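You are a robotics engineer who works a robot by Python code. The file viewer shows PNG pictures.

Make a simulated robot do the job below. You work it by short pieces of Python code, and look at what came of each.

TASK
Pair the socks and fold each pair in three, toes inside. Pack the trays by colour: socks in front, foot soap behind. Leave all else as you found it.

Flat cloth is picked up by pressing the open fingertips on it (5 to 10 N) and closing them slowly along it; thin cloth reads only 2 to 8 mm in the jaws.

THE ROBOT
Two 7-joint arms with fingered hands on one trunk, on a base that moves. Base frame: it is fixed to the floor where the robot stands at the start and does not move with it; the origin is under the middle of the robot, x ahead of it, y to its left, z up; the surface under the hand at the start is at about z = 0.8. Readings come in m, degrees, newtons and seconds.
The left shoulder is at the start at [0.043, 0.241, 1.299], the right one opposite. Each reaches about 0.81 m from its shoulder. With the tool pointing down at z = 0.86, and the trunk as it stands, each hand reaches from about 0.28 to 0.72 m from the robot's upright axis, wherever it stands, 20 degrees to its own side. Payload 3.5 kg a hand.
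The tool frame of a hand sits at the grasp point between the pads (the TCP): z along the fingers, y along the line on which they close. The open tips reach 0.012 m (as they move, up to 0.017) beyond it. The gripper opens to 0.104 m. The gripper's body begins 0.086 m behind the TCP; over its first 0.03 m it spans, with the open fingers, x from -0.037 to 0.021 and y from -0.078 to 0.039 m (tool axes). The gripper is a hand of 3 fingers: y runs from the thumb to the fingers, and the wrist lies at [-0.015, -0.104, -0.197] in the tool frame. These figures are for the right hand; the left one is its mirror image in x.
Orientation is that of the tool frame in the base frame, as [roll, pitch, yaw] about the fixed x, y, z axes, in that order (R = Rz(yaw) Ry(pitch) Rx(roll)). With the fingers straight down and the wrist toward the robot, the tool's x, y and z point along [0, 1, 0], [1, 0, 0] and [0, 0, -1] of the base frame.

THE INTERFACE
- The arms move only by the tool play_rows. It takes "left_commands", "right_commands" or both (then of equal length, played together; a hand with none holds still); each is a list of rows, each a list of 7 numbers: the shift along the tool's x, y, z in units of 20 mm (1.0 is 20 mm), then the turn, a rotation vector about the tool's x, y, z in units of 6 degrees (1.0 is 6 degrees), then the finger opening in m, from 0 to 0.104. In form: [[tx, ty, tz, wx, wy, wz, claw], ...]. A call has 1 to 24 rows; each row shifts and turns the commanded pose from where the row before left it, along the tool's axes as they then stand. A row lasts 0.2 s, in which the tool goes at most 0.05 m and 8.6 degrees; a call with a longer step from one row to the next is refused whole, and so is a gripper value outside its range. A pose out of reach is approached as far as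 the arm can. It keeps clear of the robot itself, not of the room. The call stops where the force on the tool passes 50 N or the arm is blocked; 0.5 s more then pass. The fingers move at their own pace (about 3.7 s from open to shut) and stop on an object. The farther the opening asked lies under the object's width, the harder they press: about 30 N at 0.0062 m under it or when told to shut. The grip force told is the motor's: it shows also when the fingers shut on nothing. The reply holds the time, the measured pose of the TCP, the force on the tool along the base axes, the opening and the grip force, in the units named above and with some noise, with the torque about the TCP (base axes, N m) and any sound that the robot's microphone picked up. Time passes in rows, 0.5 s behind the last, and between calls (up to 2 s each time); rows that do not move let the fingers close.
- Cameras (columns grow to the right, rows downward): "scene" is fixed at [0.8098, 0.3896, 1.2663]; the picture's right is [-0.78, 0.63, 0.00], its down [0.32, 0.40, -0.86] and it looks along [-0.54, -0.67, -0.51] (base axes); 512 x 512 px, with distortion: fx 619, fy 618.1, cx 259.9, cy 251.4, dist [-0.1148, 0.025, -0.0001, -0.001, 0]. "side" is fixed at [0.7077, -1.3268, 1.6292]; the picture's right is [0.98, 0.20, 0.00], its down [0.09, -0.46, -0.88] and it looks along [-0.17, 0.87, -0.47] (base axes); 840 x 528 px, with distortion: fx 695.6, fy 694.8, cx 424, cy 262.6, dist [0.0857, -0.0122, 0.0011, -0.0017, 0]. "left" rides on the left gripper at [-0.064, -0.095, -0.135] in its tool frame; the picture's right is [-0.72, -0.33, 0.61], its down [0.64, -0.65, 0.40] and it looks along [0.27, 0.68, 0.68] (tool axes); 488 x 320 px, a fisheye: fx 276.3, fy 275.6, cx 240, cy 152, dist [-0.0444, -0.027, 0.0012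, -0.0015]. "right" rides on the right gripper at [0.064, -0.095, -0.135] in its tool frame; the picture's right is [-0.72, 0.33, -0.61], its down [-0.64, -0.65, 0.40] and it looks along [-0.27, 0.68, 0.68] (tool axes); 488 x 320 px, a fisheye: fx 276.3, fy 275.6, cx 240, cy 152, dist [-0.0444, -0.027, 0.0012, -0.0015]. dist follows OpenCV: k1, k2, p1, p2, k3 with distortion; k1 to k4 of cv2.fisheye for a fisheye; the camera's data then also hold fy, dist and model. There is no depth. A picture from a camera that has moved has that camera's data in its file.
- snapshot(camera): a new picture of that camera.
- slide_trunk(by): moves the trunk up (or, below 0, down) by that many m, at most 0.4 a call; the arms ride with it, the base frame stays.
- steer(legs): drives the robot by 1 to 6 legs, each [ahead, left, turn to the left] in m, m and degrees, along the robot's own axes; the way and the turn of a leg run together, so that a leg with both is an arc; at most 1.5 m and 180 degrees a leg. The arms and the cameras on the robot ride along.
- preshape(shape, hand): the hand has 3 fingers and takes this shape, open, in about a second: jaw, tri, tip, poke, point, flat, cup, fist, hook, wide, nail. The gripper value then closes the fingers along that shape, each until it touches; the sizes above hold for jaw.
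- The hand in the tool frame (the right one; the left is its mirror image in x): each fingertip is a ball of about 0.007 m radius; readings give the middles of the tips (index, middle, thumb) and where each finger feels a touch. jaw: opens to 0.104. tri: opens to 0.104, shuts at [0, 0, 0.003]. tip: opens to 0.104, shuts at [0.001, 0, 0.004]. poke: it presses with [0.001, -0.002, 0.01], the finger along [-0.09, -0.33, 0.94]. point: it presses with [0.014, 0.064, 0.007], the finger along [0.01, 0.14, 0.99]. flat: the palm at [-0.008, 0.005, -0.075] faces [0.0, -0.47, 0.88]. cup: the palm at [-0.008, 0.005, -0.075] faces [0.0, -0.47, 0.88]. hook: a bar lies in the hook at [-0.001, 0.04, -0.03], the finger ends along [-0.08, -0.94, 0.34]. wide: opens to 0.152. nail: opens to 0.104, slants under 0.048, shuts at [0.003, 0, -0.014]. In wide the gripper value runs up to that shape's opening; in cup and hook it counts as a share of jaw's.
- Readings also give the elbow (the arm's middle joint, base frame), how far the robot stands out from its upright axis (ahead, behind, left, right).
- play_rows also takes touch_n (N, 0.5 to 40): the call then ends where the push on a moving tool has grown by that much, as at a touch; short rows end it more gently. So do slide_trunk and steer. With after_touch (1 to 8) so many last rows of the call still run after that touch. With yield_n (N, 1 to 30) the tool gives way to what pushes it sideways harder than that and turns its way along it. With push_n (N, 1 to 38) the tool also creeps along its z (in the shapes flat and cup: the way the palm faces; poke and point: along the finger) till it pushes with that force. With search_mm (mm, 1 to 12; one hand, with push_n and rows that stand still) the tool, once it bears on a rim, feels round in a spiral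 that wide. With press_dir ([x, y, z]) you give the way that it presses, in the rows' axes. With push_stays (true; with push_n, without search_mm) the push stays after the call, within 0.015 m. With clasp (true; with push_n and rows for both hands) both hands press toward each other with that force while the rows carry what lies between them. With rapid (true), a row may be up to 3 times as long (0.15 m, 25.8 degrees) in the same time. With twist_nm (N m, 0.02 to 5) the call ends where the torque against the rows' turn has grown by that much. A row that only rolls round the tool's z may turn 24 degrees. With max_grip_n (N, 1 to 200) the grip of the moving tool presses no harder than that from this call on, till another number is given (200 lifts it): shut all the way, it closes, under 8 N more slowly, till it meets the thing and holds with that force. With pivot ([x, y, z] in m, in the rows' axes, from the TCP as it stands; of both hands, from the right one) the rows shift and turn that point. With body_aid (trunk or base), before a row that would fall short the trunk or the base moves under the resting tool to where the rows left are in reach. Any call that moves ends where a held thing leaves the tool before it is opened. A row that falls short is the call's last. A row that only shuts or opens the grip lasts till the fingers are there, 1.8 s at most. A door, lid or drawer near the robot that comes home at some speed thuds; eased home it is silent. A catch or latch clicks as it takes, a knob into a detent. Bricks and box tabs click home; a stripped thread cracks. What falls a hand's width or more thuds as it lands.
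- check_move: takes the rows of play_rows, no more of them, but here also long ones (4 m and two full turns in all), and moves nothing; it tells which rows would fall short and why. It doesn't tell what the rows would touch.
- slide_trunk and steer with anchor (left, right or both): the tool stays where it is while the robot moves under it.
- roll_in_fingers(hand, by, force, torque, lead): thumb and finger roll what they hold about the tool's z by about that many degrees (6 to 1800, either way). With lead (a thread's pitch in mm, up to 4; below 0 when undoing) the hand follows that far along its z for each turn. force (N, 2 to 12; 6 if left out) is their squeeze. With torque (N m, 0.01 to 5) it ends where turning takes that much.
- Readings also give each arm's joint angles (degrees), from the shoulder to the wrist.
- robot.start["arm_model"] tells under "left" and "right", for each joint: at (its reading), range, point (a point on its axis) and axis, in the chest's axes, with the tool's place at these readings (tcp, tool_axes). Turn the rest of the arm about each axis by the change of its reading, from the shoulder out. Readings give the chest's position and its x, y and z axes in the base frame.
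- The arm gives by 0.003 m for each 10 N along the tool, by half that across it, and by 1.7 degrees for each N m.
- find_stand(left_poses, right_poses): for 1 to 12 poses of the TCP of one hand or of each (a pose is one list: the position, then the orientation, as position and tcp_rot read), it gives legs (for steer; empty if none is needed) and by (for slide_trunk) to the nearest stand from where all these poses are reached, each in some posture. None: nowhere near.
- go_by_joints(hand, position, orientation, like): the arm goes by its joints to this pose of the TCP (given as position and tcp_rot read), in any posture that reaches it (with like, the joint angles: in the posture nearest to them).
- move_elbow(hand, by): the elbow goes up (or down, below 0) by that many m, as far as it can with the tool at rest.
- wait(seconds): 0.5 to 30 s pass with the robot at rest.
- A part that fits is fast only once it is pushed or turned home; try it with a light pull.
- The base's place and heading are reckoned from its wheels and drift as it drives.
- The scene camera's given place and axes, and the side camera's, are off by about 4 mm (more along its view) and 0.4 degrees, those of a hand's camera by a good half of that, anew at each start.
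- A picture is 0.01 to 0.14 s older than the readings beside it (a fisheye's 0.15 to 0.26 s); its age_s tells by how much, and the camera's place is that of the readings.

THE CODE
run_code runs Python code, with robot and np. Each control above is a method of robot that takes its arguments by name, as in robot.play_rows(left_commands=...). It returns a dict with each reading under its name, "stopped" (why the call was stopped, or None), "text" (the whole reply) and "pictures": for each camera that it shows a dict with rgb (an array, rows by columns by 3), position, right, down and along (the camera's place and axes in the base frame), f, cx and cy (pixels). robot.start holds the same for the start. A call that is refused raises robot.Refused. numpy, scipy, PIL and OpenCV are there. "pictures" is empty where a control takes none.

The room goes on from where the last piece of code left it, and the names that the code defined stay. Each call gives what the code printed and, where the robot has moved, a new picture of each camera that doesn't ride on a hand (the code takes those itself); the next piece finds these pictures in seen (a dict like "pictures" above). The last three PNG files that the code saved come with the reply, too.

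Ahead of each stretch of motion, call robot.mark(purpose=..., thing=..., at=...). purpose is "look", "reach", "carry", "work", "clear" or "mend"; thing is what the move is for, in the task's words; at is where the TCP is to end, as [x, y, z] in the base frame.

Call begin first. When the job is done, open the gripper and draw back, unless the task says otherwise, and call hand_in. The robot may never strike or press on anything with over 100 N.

Request:
begin()

```text
The code runs in /workdir/runs/start0.
t: 0.0
left_position: [0.4014, 0.0775, 1.0357]
left_tcp_rot: [-179.9, 0.0, 90.0]
left_ft_force: [0.6, -0.2, -0.1]
left_ft_torque: [0.01, 0.01, 0.02]
left_width: 0.1036
left_finger_force: 0.0
left_shape: jaw
left_fingertips: [[-0.0054, 0.058, 0.003], [0.0113, 0.0589, 0.0039], [0.0, -0.0594, 0.0019]]
left_joint angles: [23.6, 0.8, -34.6, 129.1, -9.8, -114.2, 29.5]
left_elbow: [0.1665, 0.2278, 1.0245]
right_position: [0.3624, -0.2899, 0.9716]
right_tcp_rot: [179.9, 0.1, 90.0]
right_ft_force: [0.3, 0.3, -0.2]
right_ft_torque: [-0.03, -0.01, -0.02]
right_width: 0.1035
right_finger_force: 0.1
right_shape: jaw
right_fingertips: [[0.006, 0.0581, 0.0026], [-0.0105, 0.0596, 0.0038], [-0.0009, -0.0591, 0.0016]]
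right_joint angles: [-6.4, 32.3, 1.5, 138.7, 22.6, -87.5, 22.7]
right_elbow: [0.0282, -0.4037, 1.0443]
trunk travel left (down, up): [-0.395, 0.359]
robot x, y, heading: [0.0054, 0.001, 0.1]
stands out: [0.478, 0.24, 0.304, 0.474]
chest position: [0.023, -0.0001, 1.3001]
chest axes: [[0.9979, 0.0, -0.0642], [0.0, 1.0, 0.0], [0.0642, 0.0, 0.9979]]
at 0 s; pictures: scene, side
```

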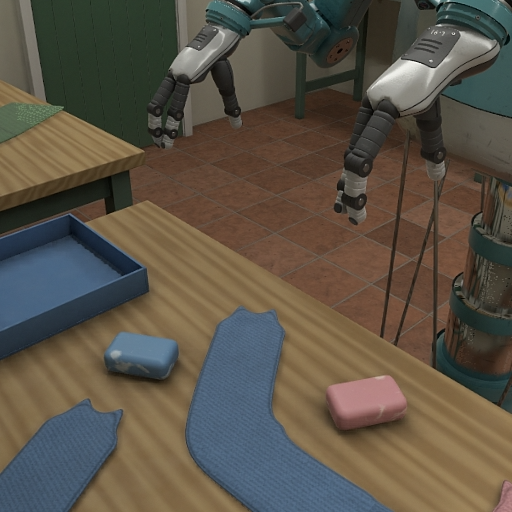

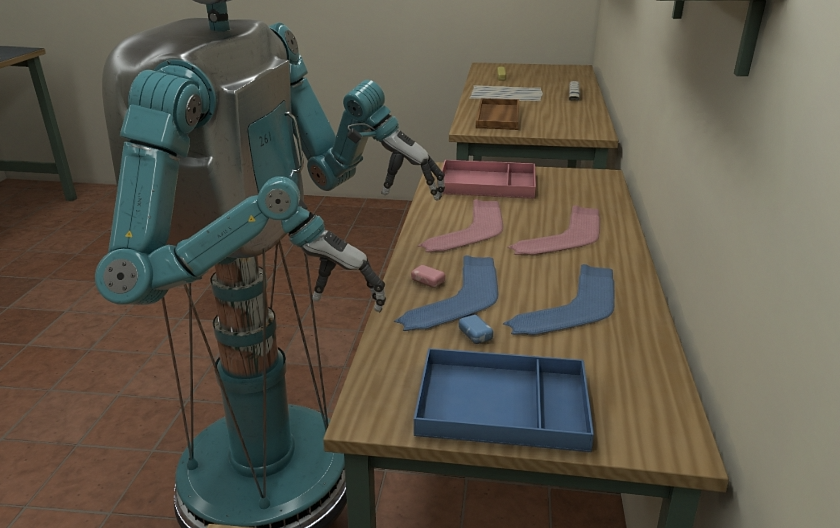

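```python
import cv2, json
from PIL import Image
print(robot.start.keys())
print(robot.start['arm_model'])
P={}
for c in ['scene','side','left','right']:
    r=robot.snapshot(camera=c)
    P[c]=r['pictures'][c]
    print(c,{k:v for k,v in P[c].items() if k!='rgb'})
    Image.fromarray(P[c]['rgb']).save(f'{c}0.png')
im=Image.fromarray(P['side']['rgb']).crop((370,140,660,470)).resize((1160,1320),Image.LANCZOS); im.save('sidez.png')
```

```text
dict_keys(['stopped', 'text', 't', 'left_position', 'left_tcp_rot', 'left_ft_force', 'left_ft_torque', 'left_width', 'left_finger_force', 'left_shape', 'left_fingertips', 'left_joint angles', 'left_elbow', 'right_position', 'right_tcp_rot', 'right_ft_force', 'right_ft_torque', 'right_width', 'right_finger_force', 'right_shape', 'right_fingertips', 'right_joint angles', 'right_elbow', 'trunk travel left (down, up)', 'robot x, y, heading', 'stands out', 'chest position', 'chest axes', 'pictures', 'arm_model'])
{'left': {'at': [23.63, 0.79, -34.55, 129.14, -9.83, -114.24, 29.46], 'range': [[-66.0, 170.0], [-23.0, 147.0], [-147.0, 147.0], [2.0, 144.0], [-164.0, 164.0], [-115.0, 115.0], [-172.0, 172.0]], 'point': [[0.02, 0.1735, 0.0], [0.02, 0.2405, 0.0], [0.0563, 0.2418, -0.0829], [0.1626, 0.2284, -0.267], [0.2151, 0.1784, -0.2077], [0.2785, 0.0935, -0.0509], [0.3143, 0.0935, -0.0926]], 'axis': [[0.0, -1.0, 0.0], [0.9162, 0.0, 0.4008], [-0.4007, -0.0138, 0.9161], [-0.5151, -0.8235, -0.2377], [-0.3347, 0.4485, -0.8287], [-0.3728, -0.8707, -0.3207], [-0.6517, -0.0003, 0.7585]], 'slides': [False, False, False, False, False, False, False], 'tcp': [0.3953, 0.0785, -0.241], 'tool_axes': [[-0.0003, 1.0, 0.0002], [0.998, 0.0003, 0.064], [0.064, 0.0002, -0.998]]}, 'right': {'at': [-6.41, 32.3, 1.52, 138.7, 22.56, -87.46, 22.73], 'range': [[-66.0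, 170.0], [-23.0, 147.0], [-147.0, 147.0], [2.0, 144.0], [-164.0, 164.0], [-115.0, 115.0], [-172.0, 172.0]], 'point': [[0.02, -0.1735, 0.0], [0.02, -0.2405, 0.0], [0.0115, -0.2889, -0.076], [0.0201, -0.4023, -0.2561], [0.1047, -0.3785, -0.2237], [0.2424, -0.3053, -0.1164], [0.2782, -0.3053, -0.1581]], 'axis': [[0.0, -1.0, 0.0], [-0.9938, 0.0, 0.1116], [-0.0943, -0.5344, -0.84], [0.0332, -0.845, 0.5338], [0.7276, 0.3867, 0.5667], [0.2937, -0.9221, 0.2521], [0.6517, 0.0002, -0.7585]], 'slides': [False, False, False, False, False, False, False], 'tcp': [0.3592, -0.2902, -0.3066], 'tool_axes': [[-0.0006, 1.0, -0.0003], [0.9979, 0.0006, 0.064], [0.064, -0.0003, -0.9979]]}}
scene {'position': array([0.8098, 0.3896, 1.2663]), 'right': array([-0.7789,  0.6271,  0.    ]), 'down': array([ 0.3221,  0.4001, -0.858 ]), 'along': array([-0.538 , -0.6683, -0.5137]), 'f': 619.0, 'cx': 259.9, 'cy': 251.4, 'fy': 618.1, 'dist': array([-1.148e-01,  2.500e-02, -1.000e-04, -1.000e-03,  0.000e+00]), 'model': 'radial', 'age_s': 0.1}
side {'position': array([ 0.7077, -1.3268,  1.6292]), 'right': array([0.9804, 0.1971, 0.    ]), 'down': array([ 0.0922, -0.4589, -0.8837]), 'along': array([-0.1741,  0.8663, -0.4681]), 'f': 695.6, 'cx': 424.0, 'cy': 262.6, 'fy': 694.8, 'dist': array([ 0.0857, -0.0122,  0.0011, -0.0017,  0.    ]), 'model': 'radial', 'age_s': 0.075}
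left {'position': array([0.3077, 0.0139, 1.1705]), 'right': array([-0.3251, -0.7193, -0.6139]), 'down': array([-0.6547,  0.6396, -0.4028]), 'along': array([ 0.6824,  0.2709, -0.679 ]), 'f': 276.3, 'cx': 240.0, 'cy': 152.0, 'fy': 275.6, 'dist': array([-0.0444, -0.027 ,  0.0012, -0.0015]), 'model': 'fisheye', 'age_s': 0.162}
right {'position': array([ 0.2678, -0.2267,  1.1084]), 'right': array([ 0.3247, -0.7191,  0.6144]), 'down': array([-0.6533, -0.6403, -0.404 ]), 'along': array([ 0.6839, -0.2702, -0.6777]), 'f': 276.3, 'cx': 240.0, 'cy': 152.0, 'fy': 275.6, 'dist': array([-0.0444, -0.027 ,  0.0012, -0.0015]), 'model': 'fisheye', 'age_s': 0.221}
at 0 s; pictures: left0.png, right0.png, sidez.png
```

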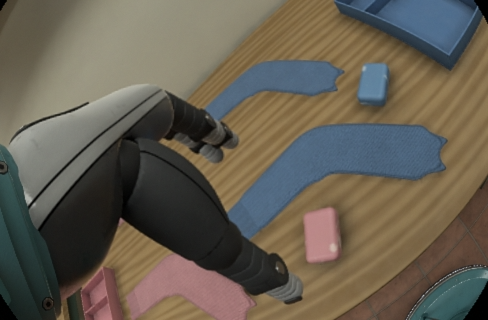

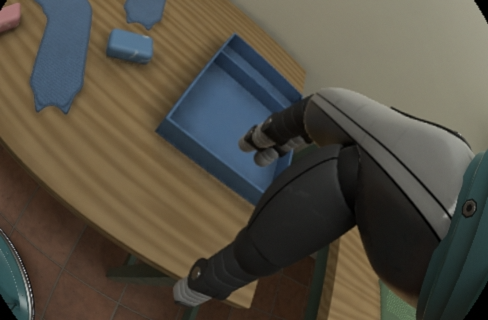

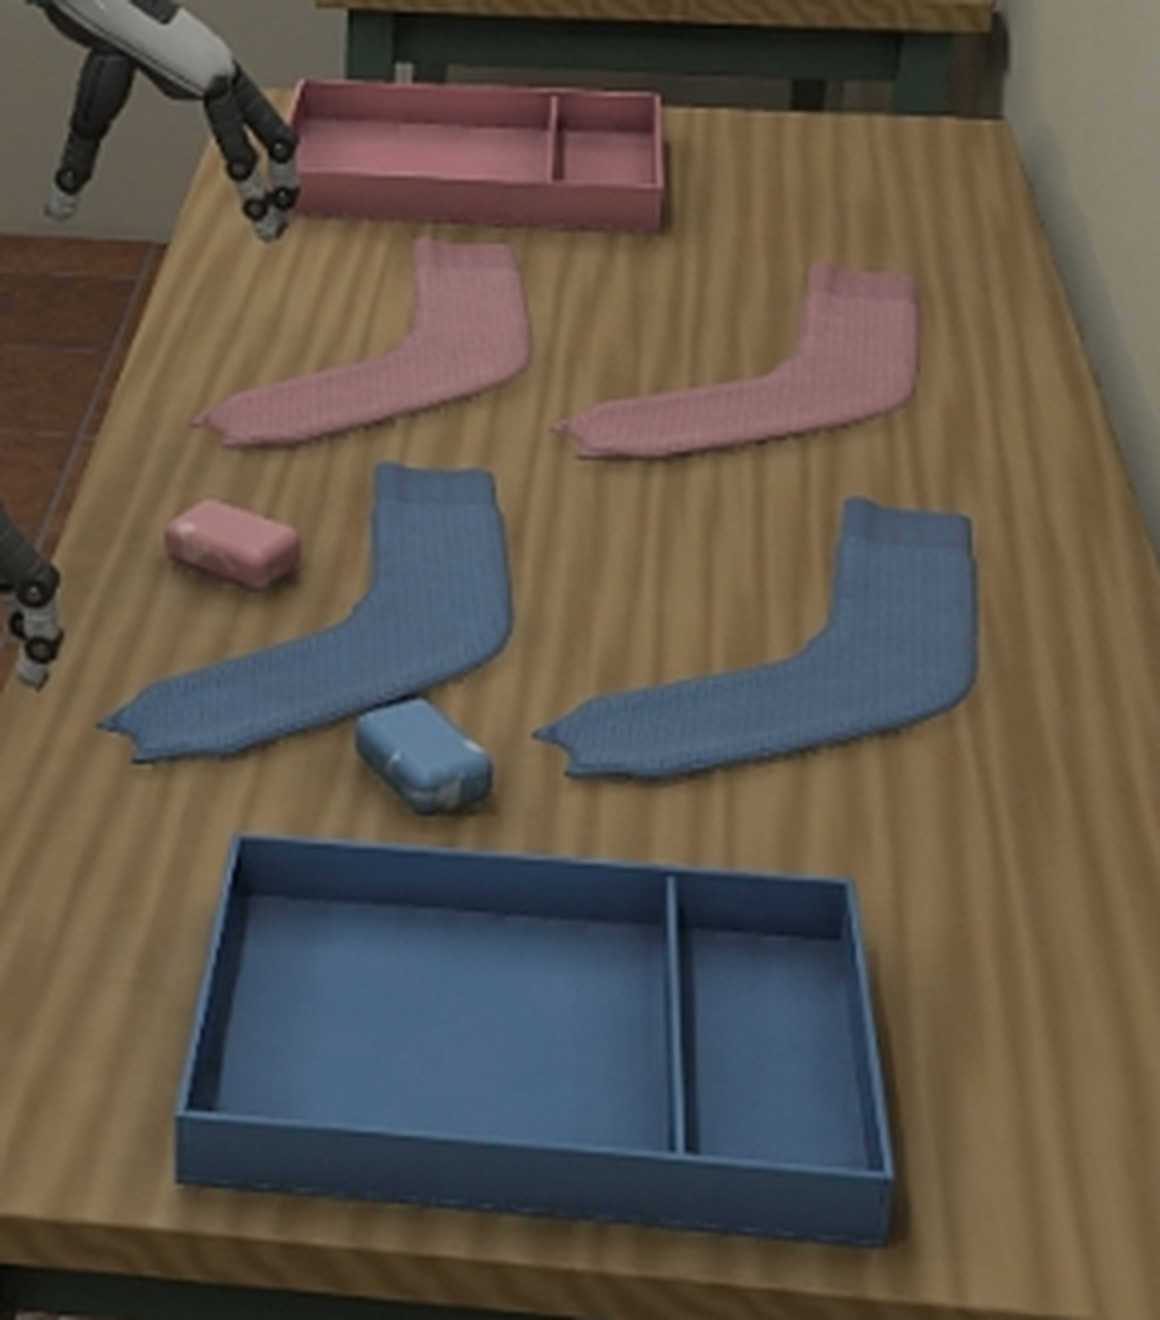

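```python
from scipy.spatial.transform import Rotation as Rot, Slerp
from PIL import ImageDraw
def proj(p,X):
    X=np.asarray(X,float); d=X-p['position']
    x=d@p['right']; y=d@p['down']; z=d@p['along']
    k=p['dist']
    if p['model']=='fisheye':
        r=np.hypot(x,y); th=np.arctan2(r,z)
        td=th*(1+k[0]*th**2+k[1]*th**4+k[2]*th**6+k[3]*th**8)
        s=td/np.maximum(r,1e-9); u=x*s; v=y*s
        bad=th>1.25
    else:
        a=x/z;b=y/z;r2=a*a+b*b
        rad=1+k[0]*r2+k[1]*r2**2+k[4]*r2**3
        u=a*rad+2*k[2]*a*b+k[3]*(r2+2*a*a); v=b*rad+k[2]*(r2+2*b*b)+2*k[3]*a*b
        bad=(z<=0)|(r2>1.2)
    U=np.stack([p['f']*u+p['cx'],p['fy']*v+p['cy']],-1)
    U=np.where(np.asarray(bad)[...,None],-1000,U)
    return U
def ray(p,uv):
    K=np.array([[p['f'],0,p['cx']],[0,p['fy'],p['cy']],[0,0,1]])
    pt=np.array(uv,float).reshape(-1,1,2)
    if p['model']=='fisheye': n=cv2.fisheye.undistortPoints(pt,K,np.array(p['dist'][:4]))
    else: n=cv2.undistortPoints(pt,K,np.array(p['dist']))
    n=n.reshape(-1,2)
    d=n[:,:1]*p['right']+n[:,1:]*p['down']+p['along']
    return d/np.linalg.norm(d,axis=1,keepdims=True)
def onz(p,uv,z=0.8):
    d=ray(p,uv); t=(z-p['position'][2])/d[:,2]
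    return p['position']+t[:,None]*d
def tri(obs):
    A=np.zeros((3,3));b=np.zeros(3)
    for p,uv in obs:
        d=ray(p,uv)[0]; M=np.eye(3)-np.outer(d,d); A+=M;b+=M@p['position']
    X=np.linalg.solve(A,b)
    return X,[np.round(proj(p,X)-uv,1) for p,uv in obs]
def ortho(p,x0,x1,y0,y1,z=0.8,res=0.001,grid=0.05):
    # image up = +x, left=+y
    xs=np.arange(x1,x0,-res); ys=np.arange(y1,y0,-res)
    X,Y=np.meshgrid(xs,ys,indexing='ij')
    U=proj(p,np.stack([X,Y,np.full_like(X,z)],-1)).astype(np.float32)
    im=cv2.remap(p['rgb'],U[...,0],U[...,1],cv2.INTER_CUBIC)
    im=Image.fromarray(im)
    if grid:
        d=ImageDraw.Draw(im,'RGBA')
        for x in np.arange(np.ceil(x0/grid)*grid,x1,grid):
            r=(x1-x)/res; d.line([(0,r),(im.width,r)],fill=(255,255,255,70)); d.text((2,r),f'{x:.2f}',fill=(255,255,0))
        for y in np.arange(np.ceil(y0/grid)*grid,y1,grid):
            c=(y1-y)/res; d.line([(c,0),(c,im.height)],fill=(255,255,255,70)); d.text((c+2,2),f'{y:.2f}',fill=(255,255,0))
    return im
print(tri([(P['scene'],(147,201)),(P['side'],(325,441))]))
print(tri([(P['scene'],(273,310)),(P['side'],(370+98/4,140+724/4)),(P['left'],(445,171))]))
print(tri([(P['scene'],(239,307)),(P['side'],(370+134/4,140+760/4)),(P['left'],(446,139))]))
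print(tri([(P['scene'],(146,269)),(P['side'],(370+236/4,140+838/4))]))
print(tri([(P['scene'],(70,213)),(P['side'],(370+178/4,140+1112/4))]))
ortho(P['side'],0.25,1.1,-0.6,0.8).save('o1.png')
ortho(P['scene'],0.25,1.1,-0.6,0.8).save('o2.png')
ortho(P['left'],0.25,1.1,-0.6,0.8).save('o3.png')
```

```text
(array([ 0.36512889, -0.46675639,  0.80179672]), [array([ 1. , -0.8]), array([1. , 0.9])])
(array([ 0.39610992, -0.08936676,  0.80554766]), [array([ 4.2, -2.8]), array([1.1, 2. ]), array([-1.1, -1.6])])
(array([ 0.42579757, -0.12206713,  0.80693114]), [array([ 3.7, -3.9]), array([2.1, 2.2]), array([-0.7,  0.1])])
(array([ 0.49980635, -0.22435931,  0.84005931]), [array([ 2.6, -2. ]), array([1.9, 1.2])])
(array([ 0.51423524, -0.42885205,  0.84352711]), [array([ 2. , -1.3]), array([1.9, 1.2])])
at 0 s; pictures: o1.png, o2.png, o3.png
```

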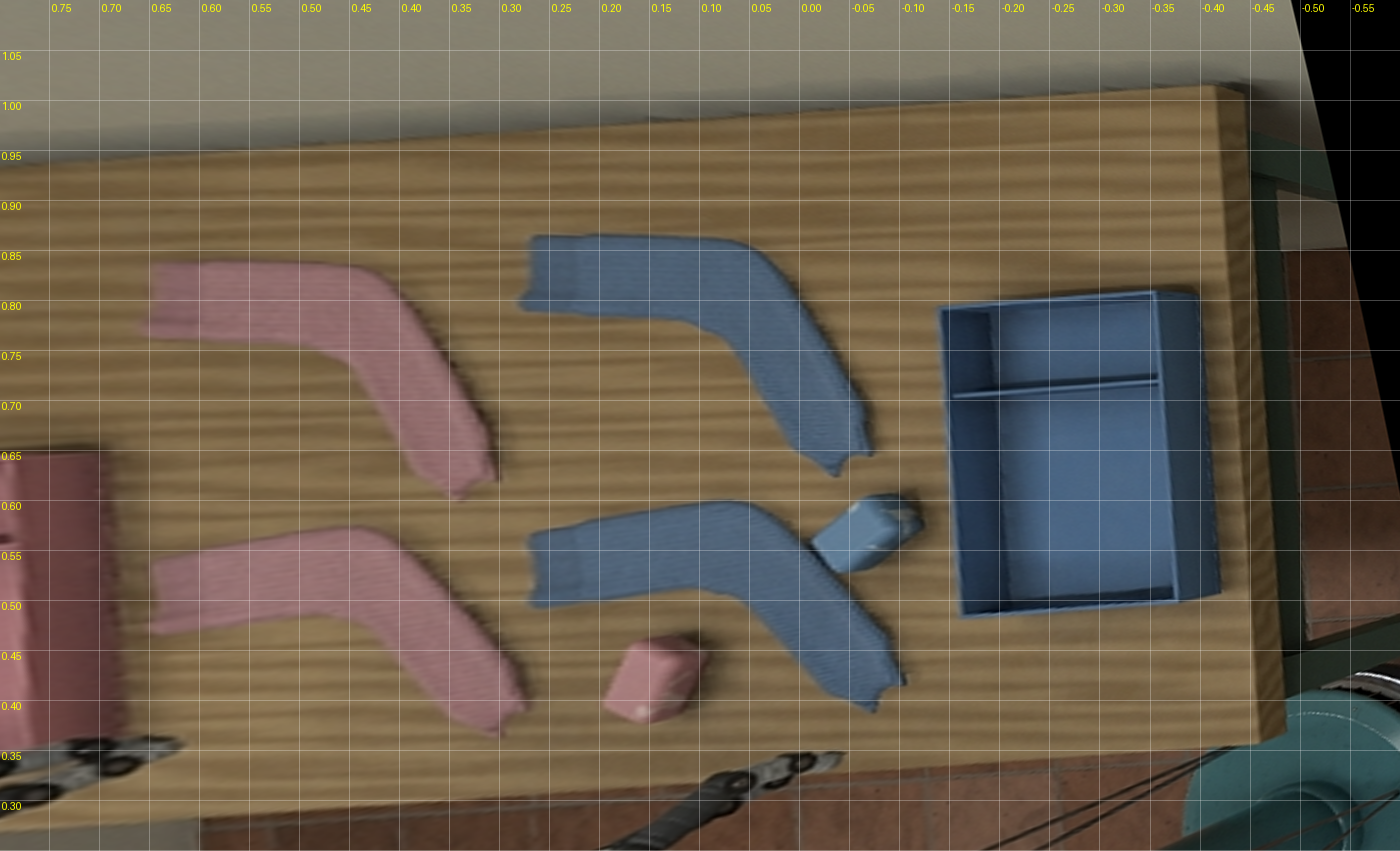

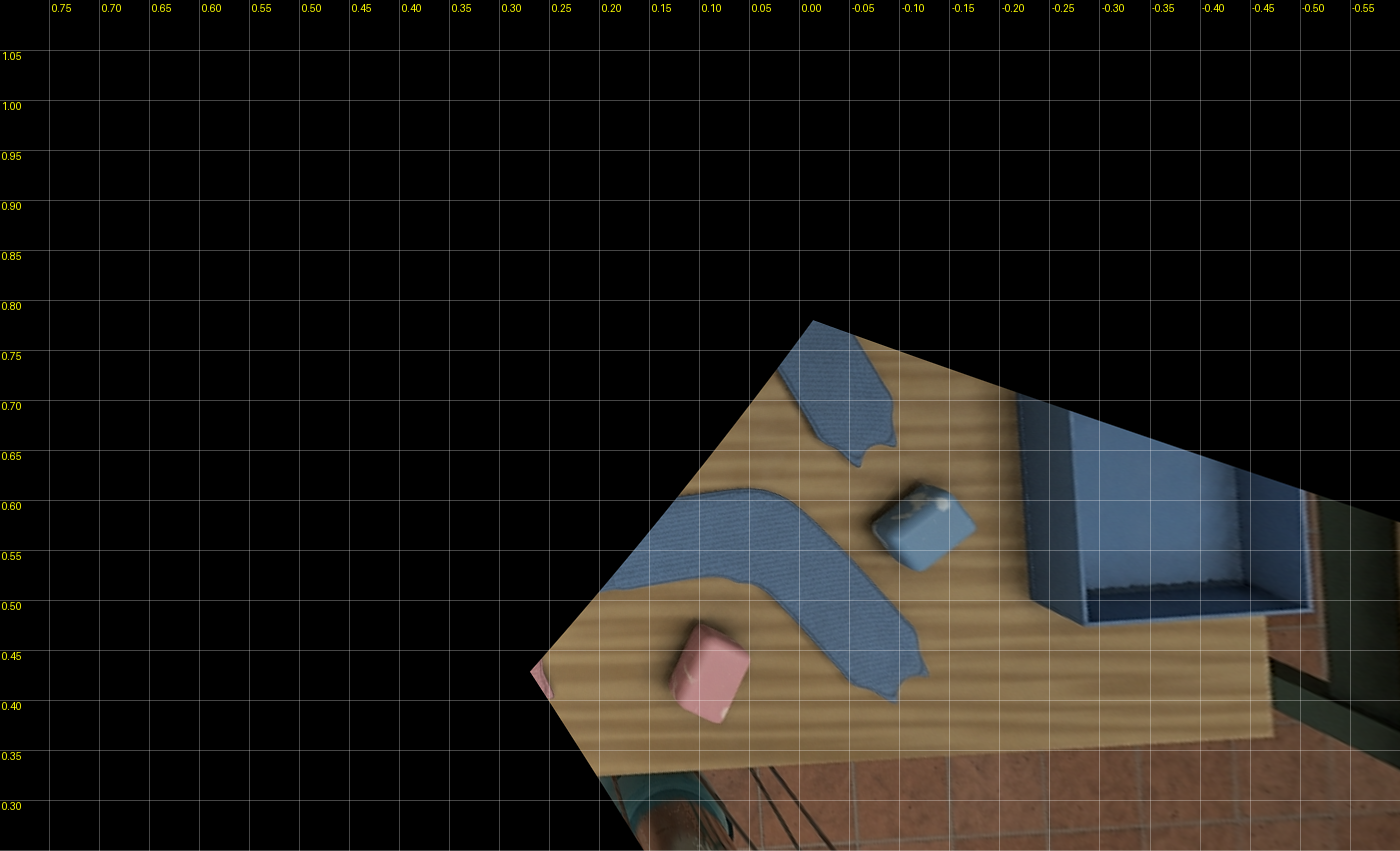

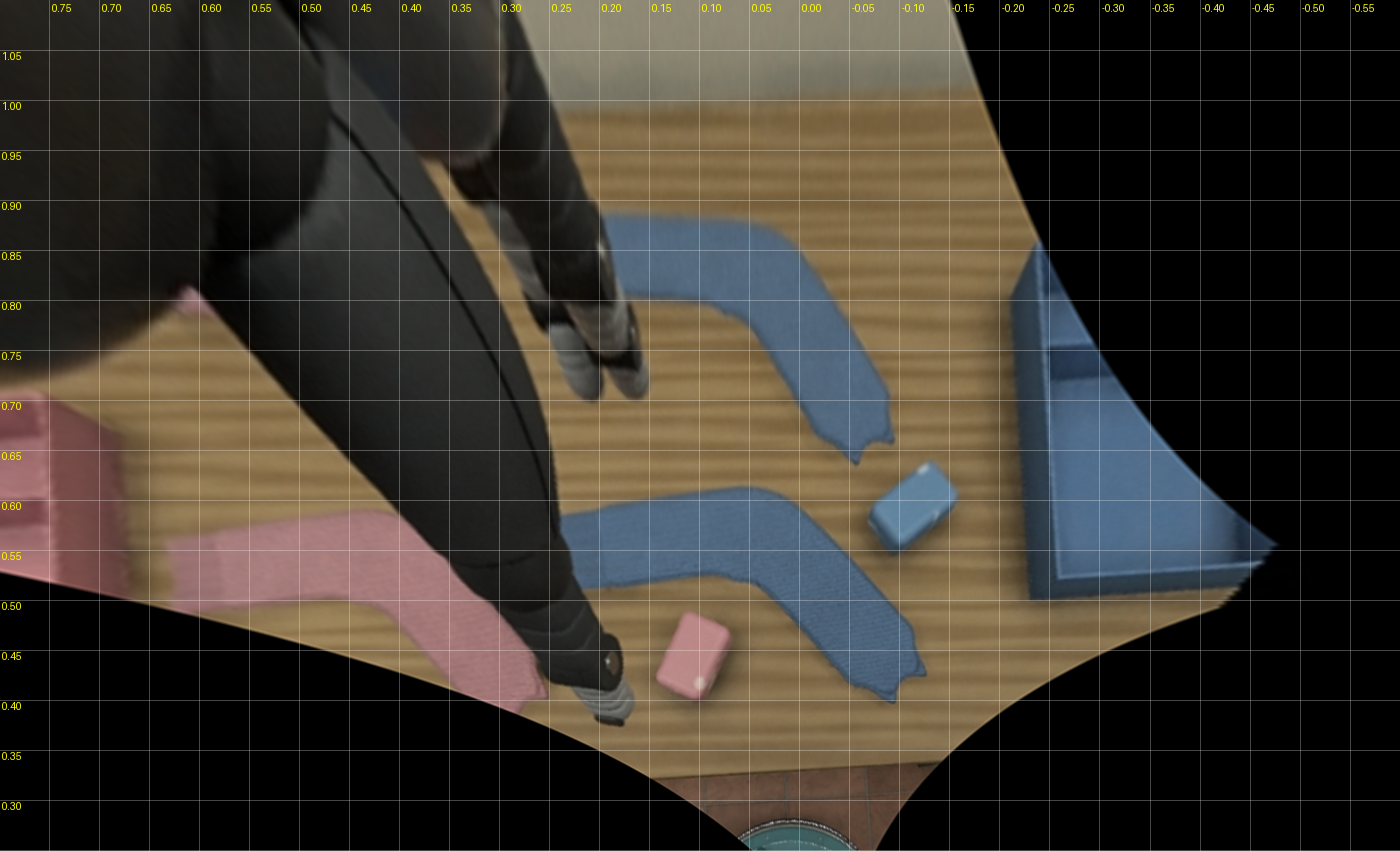

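```python
def snap(c,n=3):
    ps=[robot.snapshot(camera=c)['pictures'][c] for _ in range(n)]
    p=dict(ps[-1]); p['rgb']=np.mean([q['rgb'].astype(float) for q in ps],0).round().astype(np.uint8)
    for k in ['position','right','down','along']: p[k]=np.mean([q[k] for q in ps],0)
    return p
P={c:snap(c,6) for c in ['scene','side','left','right']}
def zoom(p,box,s=4,step=20):
    x0,y0,x1,y1=box
    im=Image.fromarray(p['rgb']).crop(box).resize(((x1-x0)*s,(y1-y0)*s),Image.BICUBIC)
    if step:
        d=ImageDraw.Draw(im,'RGBA')
        for x in range(int(np.ceil(x0/step)*step),x1,step):
            c=(x-x0+.5)*s; d.line([(c,0),(c,8)],fill=(255,255,0,255)); d.text((c+2,8),str(x),fill=(255,255,0))
        for y in range(int(np.ceil(y0/step)*step),y1,step):
            c=(y-y0+.5)*s; d.line([(0,c),(8,c)],fill=(255,255,0,255)); d.text((10,c-4),str(y),fill=(255,255,0))
    return im
def hcat(ims):
    W=sum(i.width for i in ims);H=max(i.height for i in ims);o=Image.new('RGB',(W,H));x=0
    for i in ims:o.paste(i,(x,0));x+=i.width
    return o
def vcat(ims):
    W=max(i.width for i in ims);H=sum(i.height for i in ims);o=Image.new('RGB',(W,H));y=0
    for i in ims:o.paste(i,(0,y));y+=i.height
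    return o
b=(0.33,0.92,-0.5,0.32)
vcat([hcat([ortho(P[c],*b,z=0.804) for c in ['scene','side']]),hcat([ortho(P[c],*b,z=0.804) for c in ['left','right']])]).save('o1.png')
def pose(x,y,z,a): return [x,y,z,180,0,90+a]
print(robot.find_stand(left_poses=[pose(0.845,0.21,0.81,0),pose(0.845,0.21,0.95,0),pose(0.55,0.21,0.81,8),pose(0.52,0.0,0.84,25)],
  right_poses=[pose(0.68,-0.05,0.81,-55),pose(0.44,-0.08,0.81,-47),pose(0.44,-0.08,0.95,-47)]))
print(robot.find_stand(left_poses=[pose(0.845,0.21,0.81,0),pose(0.845,0.21,0.95,0),pose(0.55,0.21,0.81,8),pose(0.52,0.0,0.84,25)],
  right_poses=[pose(0.68,-0.05,0.81,35),pose(0.44,-0.08,0.81,43),pose(0.44,-0.08,0.95,43),pose(0.56,0.12,0.83,70)]))
print(robot.snapshot(camera='left')['text'])
```

```text
{'stopped': None, 'text': 'legs: [[0.075, 0.225, 0.0], [0.0, 0.0, -15.0]]\nby: -0.2', 'legs': [[0.075, 0.225, 0.0], [0.0, 0.0, -15.0]], 'by': -0.2, 'pictures': {}}
{'stopped': None, 'text': 'legs: [[0.075, 0.15, 0.0], [0.0, 0.0, -15.0]]\nby: -0.2', 'legs': [[0.075, 0.15, 0.0], [0.0, 0.0, -15.0]], 'by': -0.2, 'pictures': {}}
taken
at 0 s; pictures: scene, side, o1.png
```

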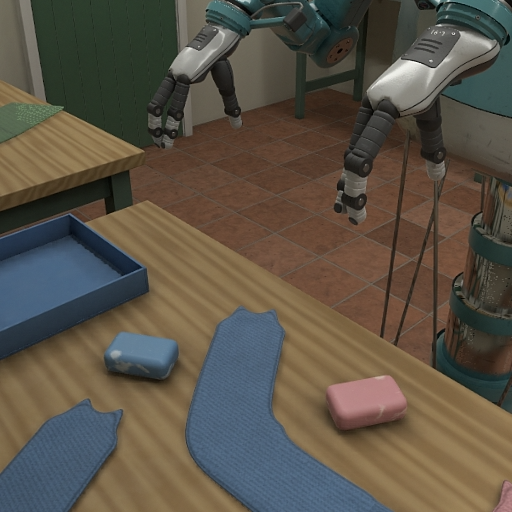

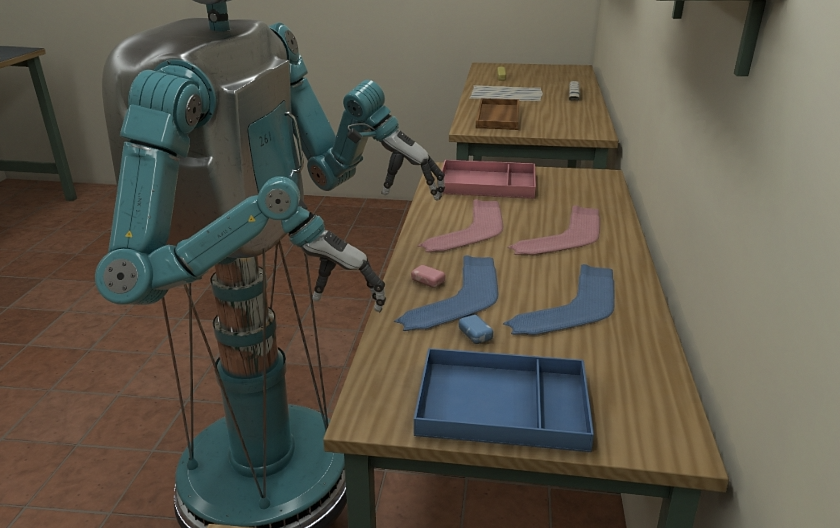

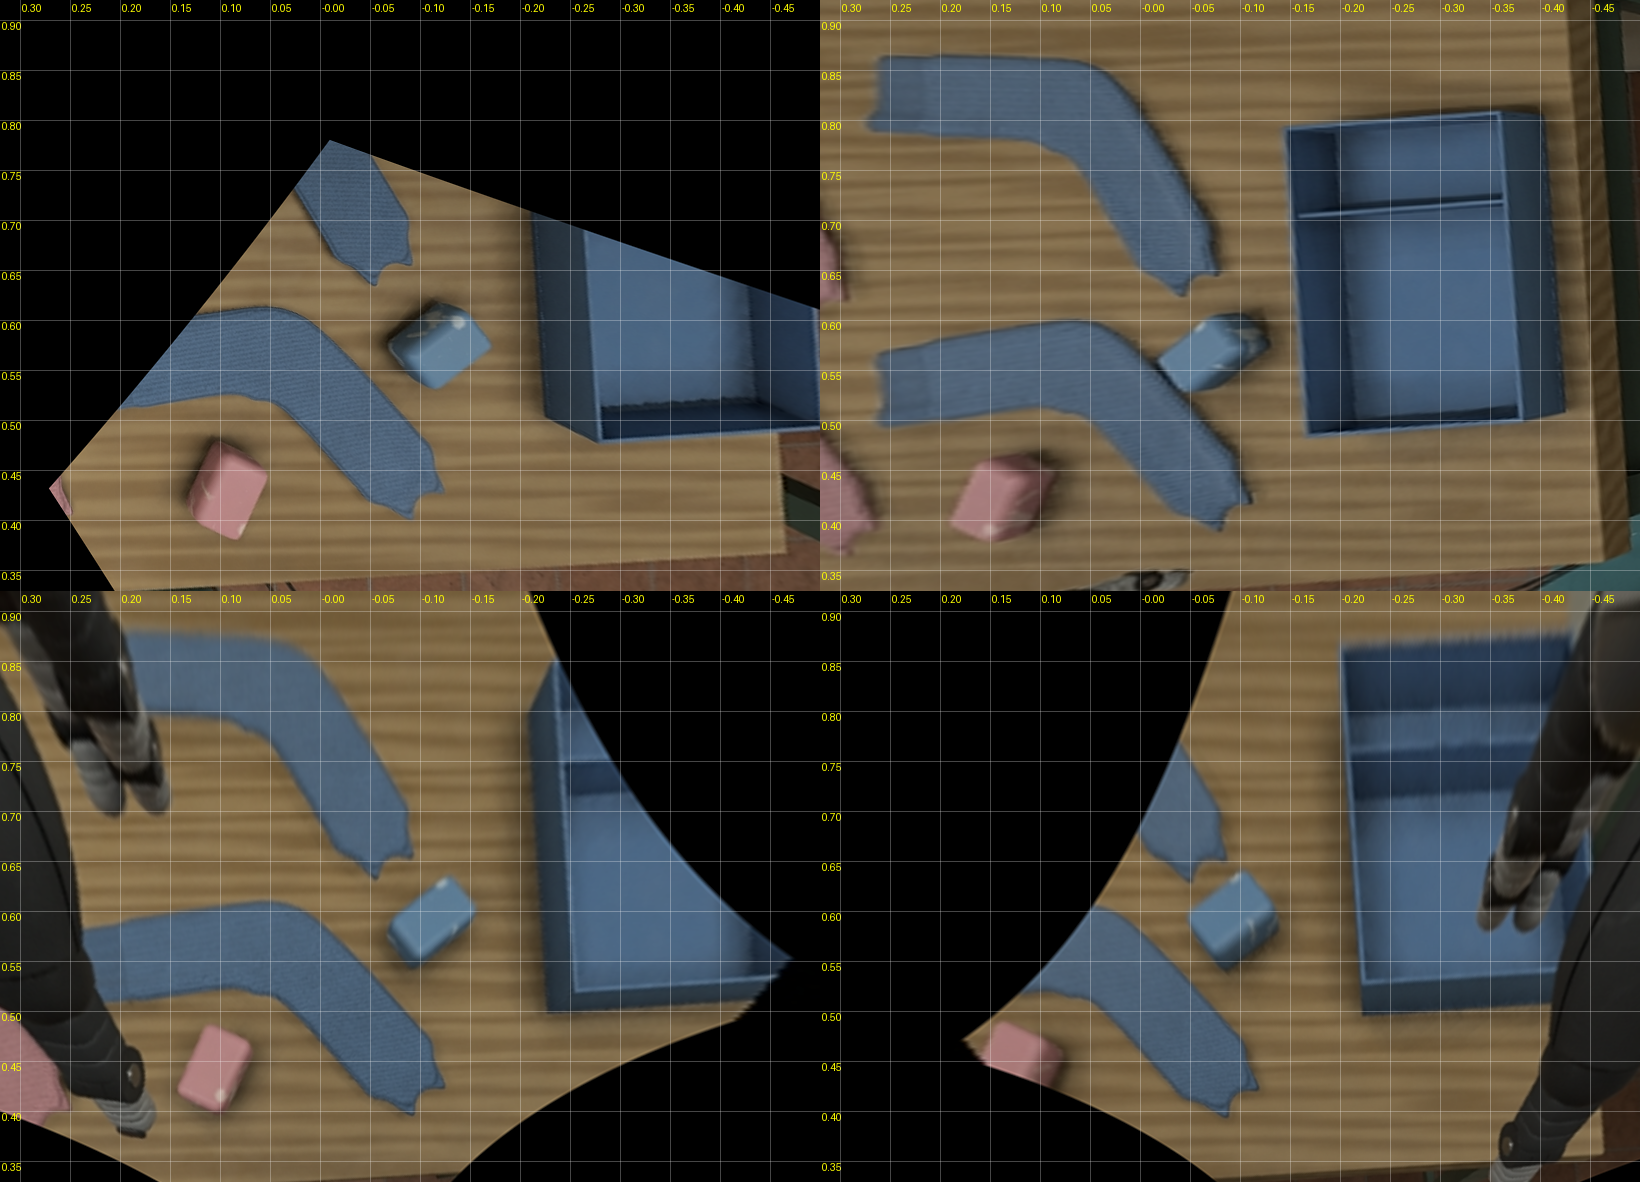

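```python
from scipy.optimize import least_squares
off={'scene':(0,0),'side':(820,0),'left':(0,591),'right':(820,591)}
obs={'A':dict(scene=(412,518),side=(1221,531),left=(413,1115),right=(1227,1117)),
'B':dict(scene=(444,492),side=(1252,503),left=(444,1087),right=(1259,1089)),
'C':dict(scene=(376,285),side=(1183,296),left=(377,880),right=(1192,883)),
'D':dict(scene=(412,264),side=(1221,275),left=(413,858),right=(1227,860)),
'E':dict(scene=(598,442),side=(1306,437),left=(574,993),right=(1365,984)),
'G':dict(side=(1284,128),left=(557,657),right=(1340,646)),
'H':dict(scene=(545,416),left=(548,1013),right=(1363,1015)),
'I':dict(scene=(787,553),side=(1604,562)),
'J':dict(side=(879,530),left=(69,1109))}
O={k:{c:proj(P[c],[0.92-(v[1]-off[c][1])*.001,0.32-(v[0]-off[c][0])*.001,0.804]) for c,v in o.items()} for k,o in obs.items()}
cams=list(off)
def corr(p,d):
    q=dict(p); M=np.stack([p['right'],p['down'],p['along']],1)
    M2=M@Rot.from_rotvec(d[:3]).as_matrix()
    q['right'],q['down'],q['along']=M2.T; q['position']=p['position']+M@d[3:]
    return q
X0=np.array([tri([(P[c],uv) for c,uv in o.items()])[0] for o in O.values()])
def res(x):
    r=[];Q={}
    for i,c in enumerate(cams):
        d=x[6*i:6*i+6];Q[c]=corr(P[c],d); s=1 if i<2 else .55
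        r+=list(d[:3]/np.radians(.35*s))+list(d[3:]/(np.array([.003,.003,.006])*s))
    X=x[24:].reshape(-1,3)
    for Xi,o in zip(X,O.values()):
        for c,uv in o.items(): r+=list((proj(Q[c],Xi)-uv)/.6)
    return np.array(r)
s=least_squares(res,np.r_[np.zeros(24),X0.ravel()],x_scale=0.003)
CAL={c:s.x[6*i:6*i+6] for i,c in enumerate(cams)}
for c in cams: print(c,np.degrees(CAL[c][:3]).round(2),CAL[c][3:].round(4))
print(dict(zip(O,s.x[24:].reshape(-1,3).round(4).tolist())),s.cost)
def cs(c,n=3): return corr(snap(c,n),CAL[c])
P0={c:corr(P[c],CAL[c]) for c in cams}
ortho(P0['side'],0.25,1.05,-0.5,1.05,z=0.805).save('o1.png')
AM=robot.start['arm_model']
def fk(h,q):
    m=AM[h];R=np.eye(3);t=np.zeros(3);pts=[]
    for i in range(7):
        p=np.array(m['point'][i]);pts.append(R@p+t)
        Ri=Rot.from_rotvec(np.array(m['axis'][i])*np.radians(q[i]-m['at'][i])).as_matrix()
        t=t+R@(p-Ri@p);R=R@Ri
    return R@np.array(m['tcp'])+t,R@np.array(m['tool_axes']).T,pts
C=np.array(robot.start['chest axes']).T;cp=np.array(robot.start['chest position'])
for h in ['left','right']:
    p,R,pts=fk(h,AM[h]['at']);print(cp+C@p,(C@R).round(2),cp+C@pts[3])
```

```text
scene [ 0.11  0.18 -0.25] [ 0.0025 -0.0018  0.0013]
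side [-0.12  0.22  0.28] [-0.0011  0.0003 -0.0029]
left [-0.17 -0.   -0.09] [0.0001 0.0003 0.0017]
right [0.   0.13 0.07] [ 0.0005 -0.0006  0.003 ]
{'A': [0.3959, -0.0906, 0.8067], 'B': [0.4231, -0.1216, 0.8071], 'C': [0.6291, -0.0547, 0.8055], 'D': [0.6503, -0.0903, 0.8057], 'E': [0.4975, -0.2258, 0.841], 'G': [0.7925, -0.206, 0.8424], 'H': [0.4976, -0.2246, 0.8051], 'I': [0.3605, -0.4676, 0.8046], 'J': [0.3999, 0.2483, 0.8075]} 8.050448571287225
[0.40199767 0.0784     1.03422784] [[-0.  1. -0.]
 [ 1.  0.  0.]
 [ 0. -0. -1.]] [0.16811714 0.2283     1.02322178]
[ 0.36176196 -0.2903      0.97108322] [[-0.  1. -0.]
 [ 1.  0. -0.]
 [-0. -0. -1.]] [ 0.02661617 -0.4024      1.04324739]
at 0 s; pictures: o1.png
```

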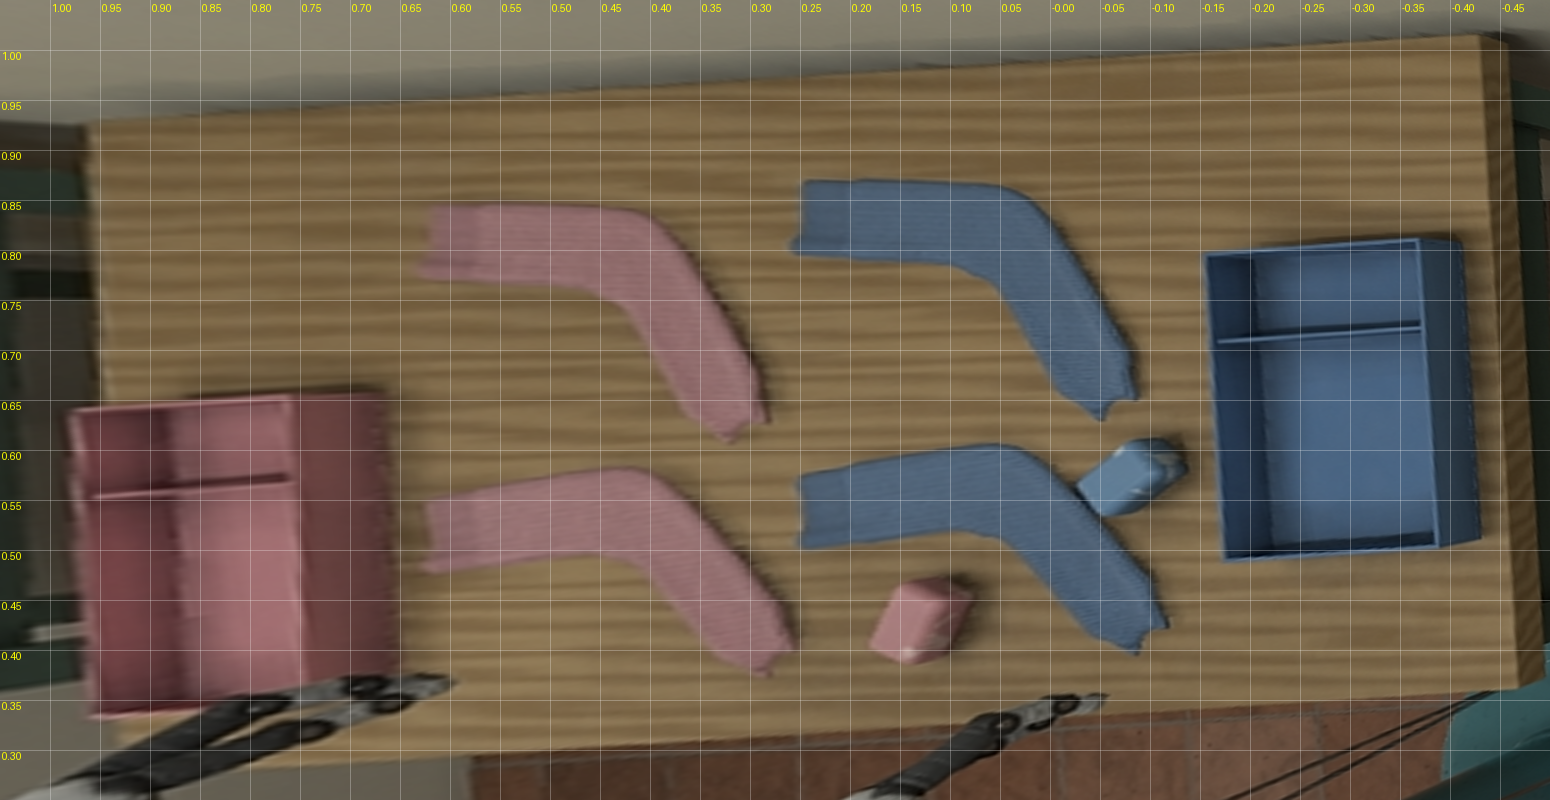

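```python
def RT(a,roll=0,pitch=0):
    # fingers down, tool y heading a (deg from +x); roll about tool y, pitch about tool x
    return Rot.from_euler('xyz',[180,0,90+a],degrees=True).as_matrix()@Rot.from_euler('y',roll,degrees=True).as_matrix()@Rot.from_euler('x',pitch,degrees=True).as_matrix()
def chest_of(bx,by,hd,dz):
    Rz=Rot.from_euler('z',hd,degrees=True).as_matrix()
    return np.array([bx,by,1.3+dz])+Rz@np.array([0.018,0,0]),Rz@C
def ik(h,p,R,ch,q0=None):
    cp,Cc=ch; pl=Cc.T@(np.array(p)-cp); Rl=Cc.T@R
    rg=np.array(AM[h]['range']); mid=rg.mean(1); half=(rg[:,1]-rg[:,0])/2
    def f(q):
        t,Rq,pts=fk(h,q)
        return np.r_[(t-pl)*1000,Rot.from_matrix(Rq.T@Rl).as_rotvec()*300,1.0*((q-mid)/half)**3]
    q0=np.array([20,40,0,100,0,-40,0.]) if q0 is None else q0
    s=least_squares(f,q0,bounds=(rg[:,0],rg[:,1]),max_nfev=60)
    t,Rq,pts=fk(h,s.x)
    return s.x,np.linalg.norm(s.fun[:6]),pts[3],pts[5]
L=[('left',(0.835,0.21,0.815),RT(0)),('left',(0.545,0.215,0.815),RT(8)),('left',(0.56,0.215,0.94),RT(8)),('left',(0.54,0.235,0.815),RT(-82)),('left',(0.52,0.0,0.84),RT(-105)),('left',(0.52,0.0,0.84),RT(-20)),
('right',(0.665,-0.055,0.815),RT(35)),('right',(0.435,-0.085,0.815),RT(43)),('right',(0.47,-0.085,0.94),RT(43)),('right',(0.56,0.11,0.83),RT(70)),('right',(0.435,-0.085,0.815),RT(-47)),('right',(0.56,0.11,0.83),RT(-20))]
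for st in [(0.11,0.13,-15,-0.14),(0.13,0.1,-10,-0.13),(0.15,0.05,0,-0.13)]:
    print(st)
    for h,p,R in L:
        q,e,el,w=ik(h,p,R,chest_of(*st)); print('  ',h,p,q.round(0),round(e,1),el.round(2),w.round(2))
# side view on plane y=0
p=P0['side']; im=Image.fromarray(p['rgb']).resize((1680,1056),Image.BICUBIC); d=ImageDraw.Draw(im)
for x in np.arange(-0.1,0.36,0.05):
    for z in np.arange(0.5,1.35,0.1):
        u=(proj(p,[x,0,z])+.5)*2; d.ellipse([u[0]-2,u[1]-2,u[0]+2,u[1]+2],fill='red'); d.text((u[0]+3,u[1]),f'{x:.2f}\n{z:.1f}',fill='yellow')
im.crop((150,0,950,1056)).save('o1.png')
```

```text
(0.11, 0.13, -15, -0.14)
   left (0.835, 0.21, 0.815) [ 68.  21. -61.  46.  36. -57.  43.] 0.0 [ 0.29  0.32 -0.1 ] [ 0.57  0.25 -0.11]
   left (0.545, 0.215, 0.815) [   6.    5.  -19.  128.  -19. -100.   35.] 0.0 [ 0.08  0.26 -0.3 ] [ 0.29  0.17 -0.13]
   left (0.56, 0.215, 0.94) [  81.   48.  -81.  134.   47. -105.  101.] 0.0 [ 0.24  0.45 -0.03] [ 0.29  0.17 -0.  ]
   left (0.54, 0.235, 0.815) [ 26.  54. -35. 114.  75. -64. -30.] 0.0 [ 0.13  0.48 -0.16] [ 0.35  0.31 -0.13]
   left (0.52, 0.0, 0.84) [ 64.  21. -72.  90.  80. -63. -30.] 0.0 [ 0.29  0.32 -0.12] [ 0.43  0.08 -0.1 ]
   left (0.52, 0.0, 0.84) [ 60.  13. -78. 107.  22. -95.  77.] 0.0 [ 0.28  0.28 -0.15] [ 0.32  0.   -0.1 ]
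   right (0.665, -0.055, 0.815) [ 66.  15. -68.  63.  66. -53.  -9.] 0.0 [ 0.3  -0.29 -0.11] [ 0.52 -0.12 -0.11]
   right (0.435, -0.085, 0.815) [ 27.  42. -42. 124.  51. -70.  -3.] 0.0 [ 0.15 -0.43 -0.2 ] [ 0.32 -0.22 -0.13]
   right (0.47, -0.085, 0.94) [ 54.  43. -47. 124.  68. -79.   7.] 0.0 [ 0.22 -0.43 -0.12] [ 0.34 -0.21 -0.  ]
   right (0.56, 0.11, 0.83) [ 67.   8. -78.  78.  76. -57. -22.] 0.0 [ 0.3  -0.25 -0.11] [ 0.44 -0.01 -0.1 ]
   right (0.435, -0.085, 0.815) [   4.   -7.  -31.  125.  -40. -104.   43.] 0.0 [ 0.06 -0.19 -0.3 ] [ 0.26 -0.08 -0.13]
   right (0.56, 0.11, 0.83) [ 70.  -5. -90.  86.  30. -93.  95.] 0.0 [ 0.3  -0.19 -0.1 ] [ 0.32  0.09 -0.11]
(0.13, 0.1, -10, -0.13)
   left (0.835, 0.21, 0.815) [ 67.  19. -63.  47.  36. -55.  42.] 0.0 [ 0.3   0.31 -0.1 ] [ 0.56  0.23 -0.12]
   left (0.545, 0.215, 0.815) [  5.   9. -21. 129. -15. -98.  36.] 0.0 [ 0.07  0.27 -0.3 ] [ 0.28  0.17 -0.14]
   left (0.56, 0.215, 0.94) [  77.   48.  -79.  136.   44. -104.   97.] 0.1 [ 0.24  0.44 -0.05] [ 0.28  0.17 -0.01]
   left (0.54, 0.235, 0.815) [ 27.  53. -37. 114.  76. -65. -35.] 0.0 [ 0.13  0.47 -0.16] [ 0.35  0.31 -0.14]
   left (0.52, 0.0, 0.84) [ 64.  20. -75.  93.  81. -62. -32.] 0.0 [ 0.29  0.32 -0.12] [ 0.42  0.07 -0.11]
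   left (0.52, 0.0, 0.84) [ 54.  12. -77. 110.  17. -96.  72.] 0.0 [ 0.27  0.27 -0.17] [ 0.29  0.   -0.11]
   right (0.665, -0.055, 0.815) [ 59.  22. -64.  77.  55. -56.   2.] 0.0 [ 0.27 -0.33 -0.14] [ 0.48 -0.14 -0.13]
   right (0.435, -0.085, 0.815) [ 17.  43. -38. 132.  43. -70.   3.] 0.0 [ 0.11 -0.44 -0.21] [ 0.27 -0.22 -0.14]
   right (0.47, -0.085, 0.94) [ 48.  47. -45. 134.  62. -80.  16.] 0.0 [ 0.2  -0.45 -0.13] [ 0.3  -0.22 -0.01]
   right (0.56, 0.11, 0.83) [ 63.  12. -76.  87.  66. -58. -12.] 0.0 [ 0.29 -0.27 -0.13] [ 0.41 -0.02 -0.12]
   right (0.435, -0.085, 0.815) [  -4.   -8.  -33.  129.  -46. -103.   47.] 0.0 [ 0.02 -0.18 -0.3 ] [ 0.23 -0.08 -0.14]
   right (0.56, 0.11, 0.83) [  63.   -4.  -86.   89.   22. -101.   95.] 0.0 [ 0.29 -0.19 -0.14] [ 0.31  0.09 -0.12]
(0.15, 0.05, 0, -0.13)
   left (0.835, 0.21, 0.815) [ 71.  10. -68.  37.  43. -50.  33.] 0.0 [ 0.31  0.27 -0.09] [ 0.57  0.18 -0.12]
   left (0.545, 0.215, 0.815) [ 20.  31. -42. 128.   4. -96.  57.] 0.0 [ 0.13  0.38 -0.24] [ 0.28  0.17 -0.14]
   left (0.56, 0.215, 0.94) [  60.   42.  -61.  134.   36. -107.   78.] 0.0 [ 0.24  0.42 -0.11] [ 0.29  0.17 -0.01]
   left (0.54, 0.235, 0.815) [ 37.  51. -47. 108.  83. -66. -44.] 0.0 [ 0.16  0.46 -0.15] [ 0.38  0.29 -0.13]
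   left (0.52, 0.0, 0.84) [ 65.  17. -78.  93.  84. -63. -38.] 0.0 [ 0.29  0.3  -0.12] [ 0.4   0.05 -0.11]
   left (0.52, 0.0, 0.84) [ 61.  12. -86. 114.  23. -90.  75.] 0.0 [ 0.28  0.28 -0.14] [ 0.27 -0.   -0.12]
   right (0.665, -0.055, 0.815) [ 47.  30. -54.  95.  42. -64.  15.] 0.0 [ 0.23 -0.37 -0.17] [ 0.43 -0.18 -0.13]
   right (0.435, -0.085, 0.815) [  4.  44. -35. 143.  28. -74.  15.] 0.0 [ 0.06 -0.44 -0.23] [ 0.21 -0.22 -0.14]
   right (0.47, -0.085, 0.94) [ 49.  53. -49. 144.  57. -81.  34.] 12.8 [ 0.18 -0.47 -0.12] [ 0.25 -0.22 -0.02]
   right (0.56, 0.11, 0.83) [ 58.  17. -73.  97.  55. -61.   3.] 0.0 [ 0.28 -0.3  -0.15] [ 0.38 -0.04 -0.12]
   right (0.435, -0.085, 0.815) [ -13.  -11.  -36.  133.  -58. -104.   53.] 0.0 [-0.02 -0.17 -0.29] [ 0.19 -0.07 -0.15]
   right (0.56, 0.11, 0.83) [  48.   -5.  -72.   93.    3. -112.   89.] 0.0 [ 0.25 -0.18 -0.19] [ 0.3   0.08 -0.12]
at 0 s; pictures: o1.png
```

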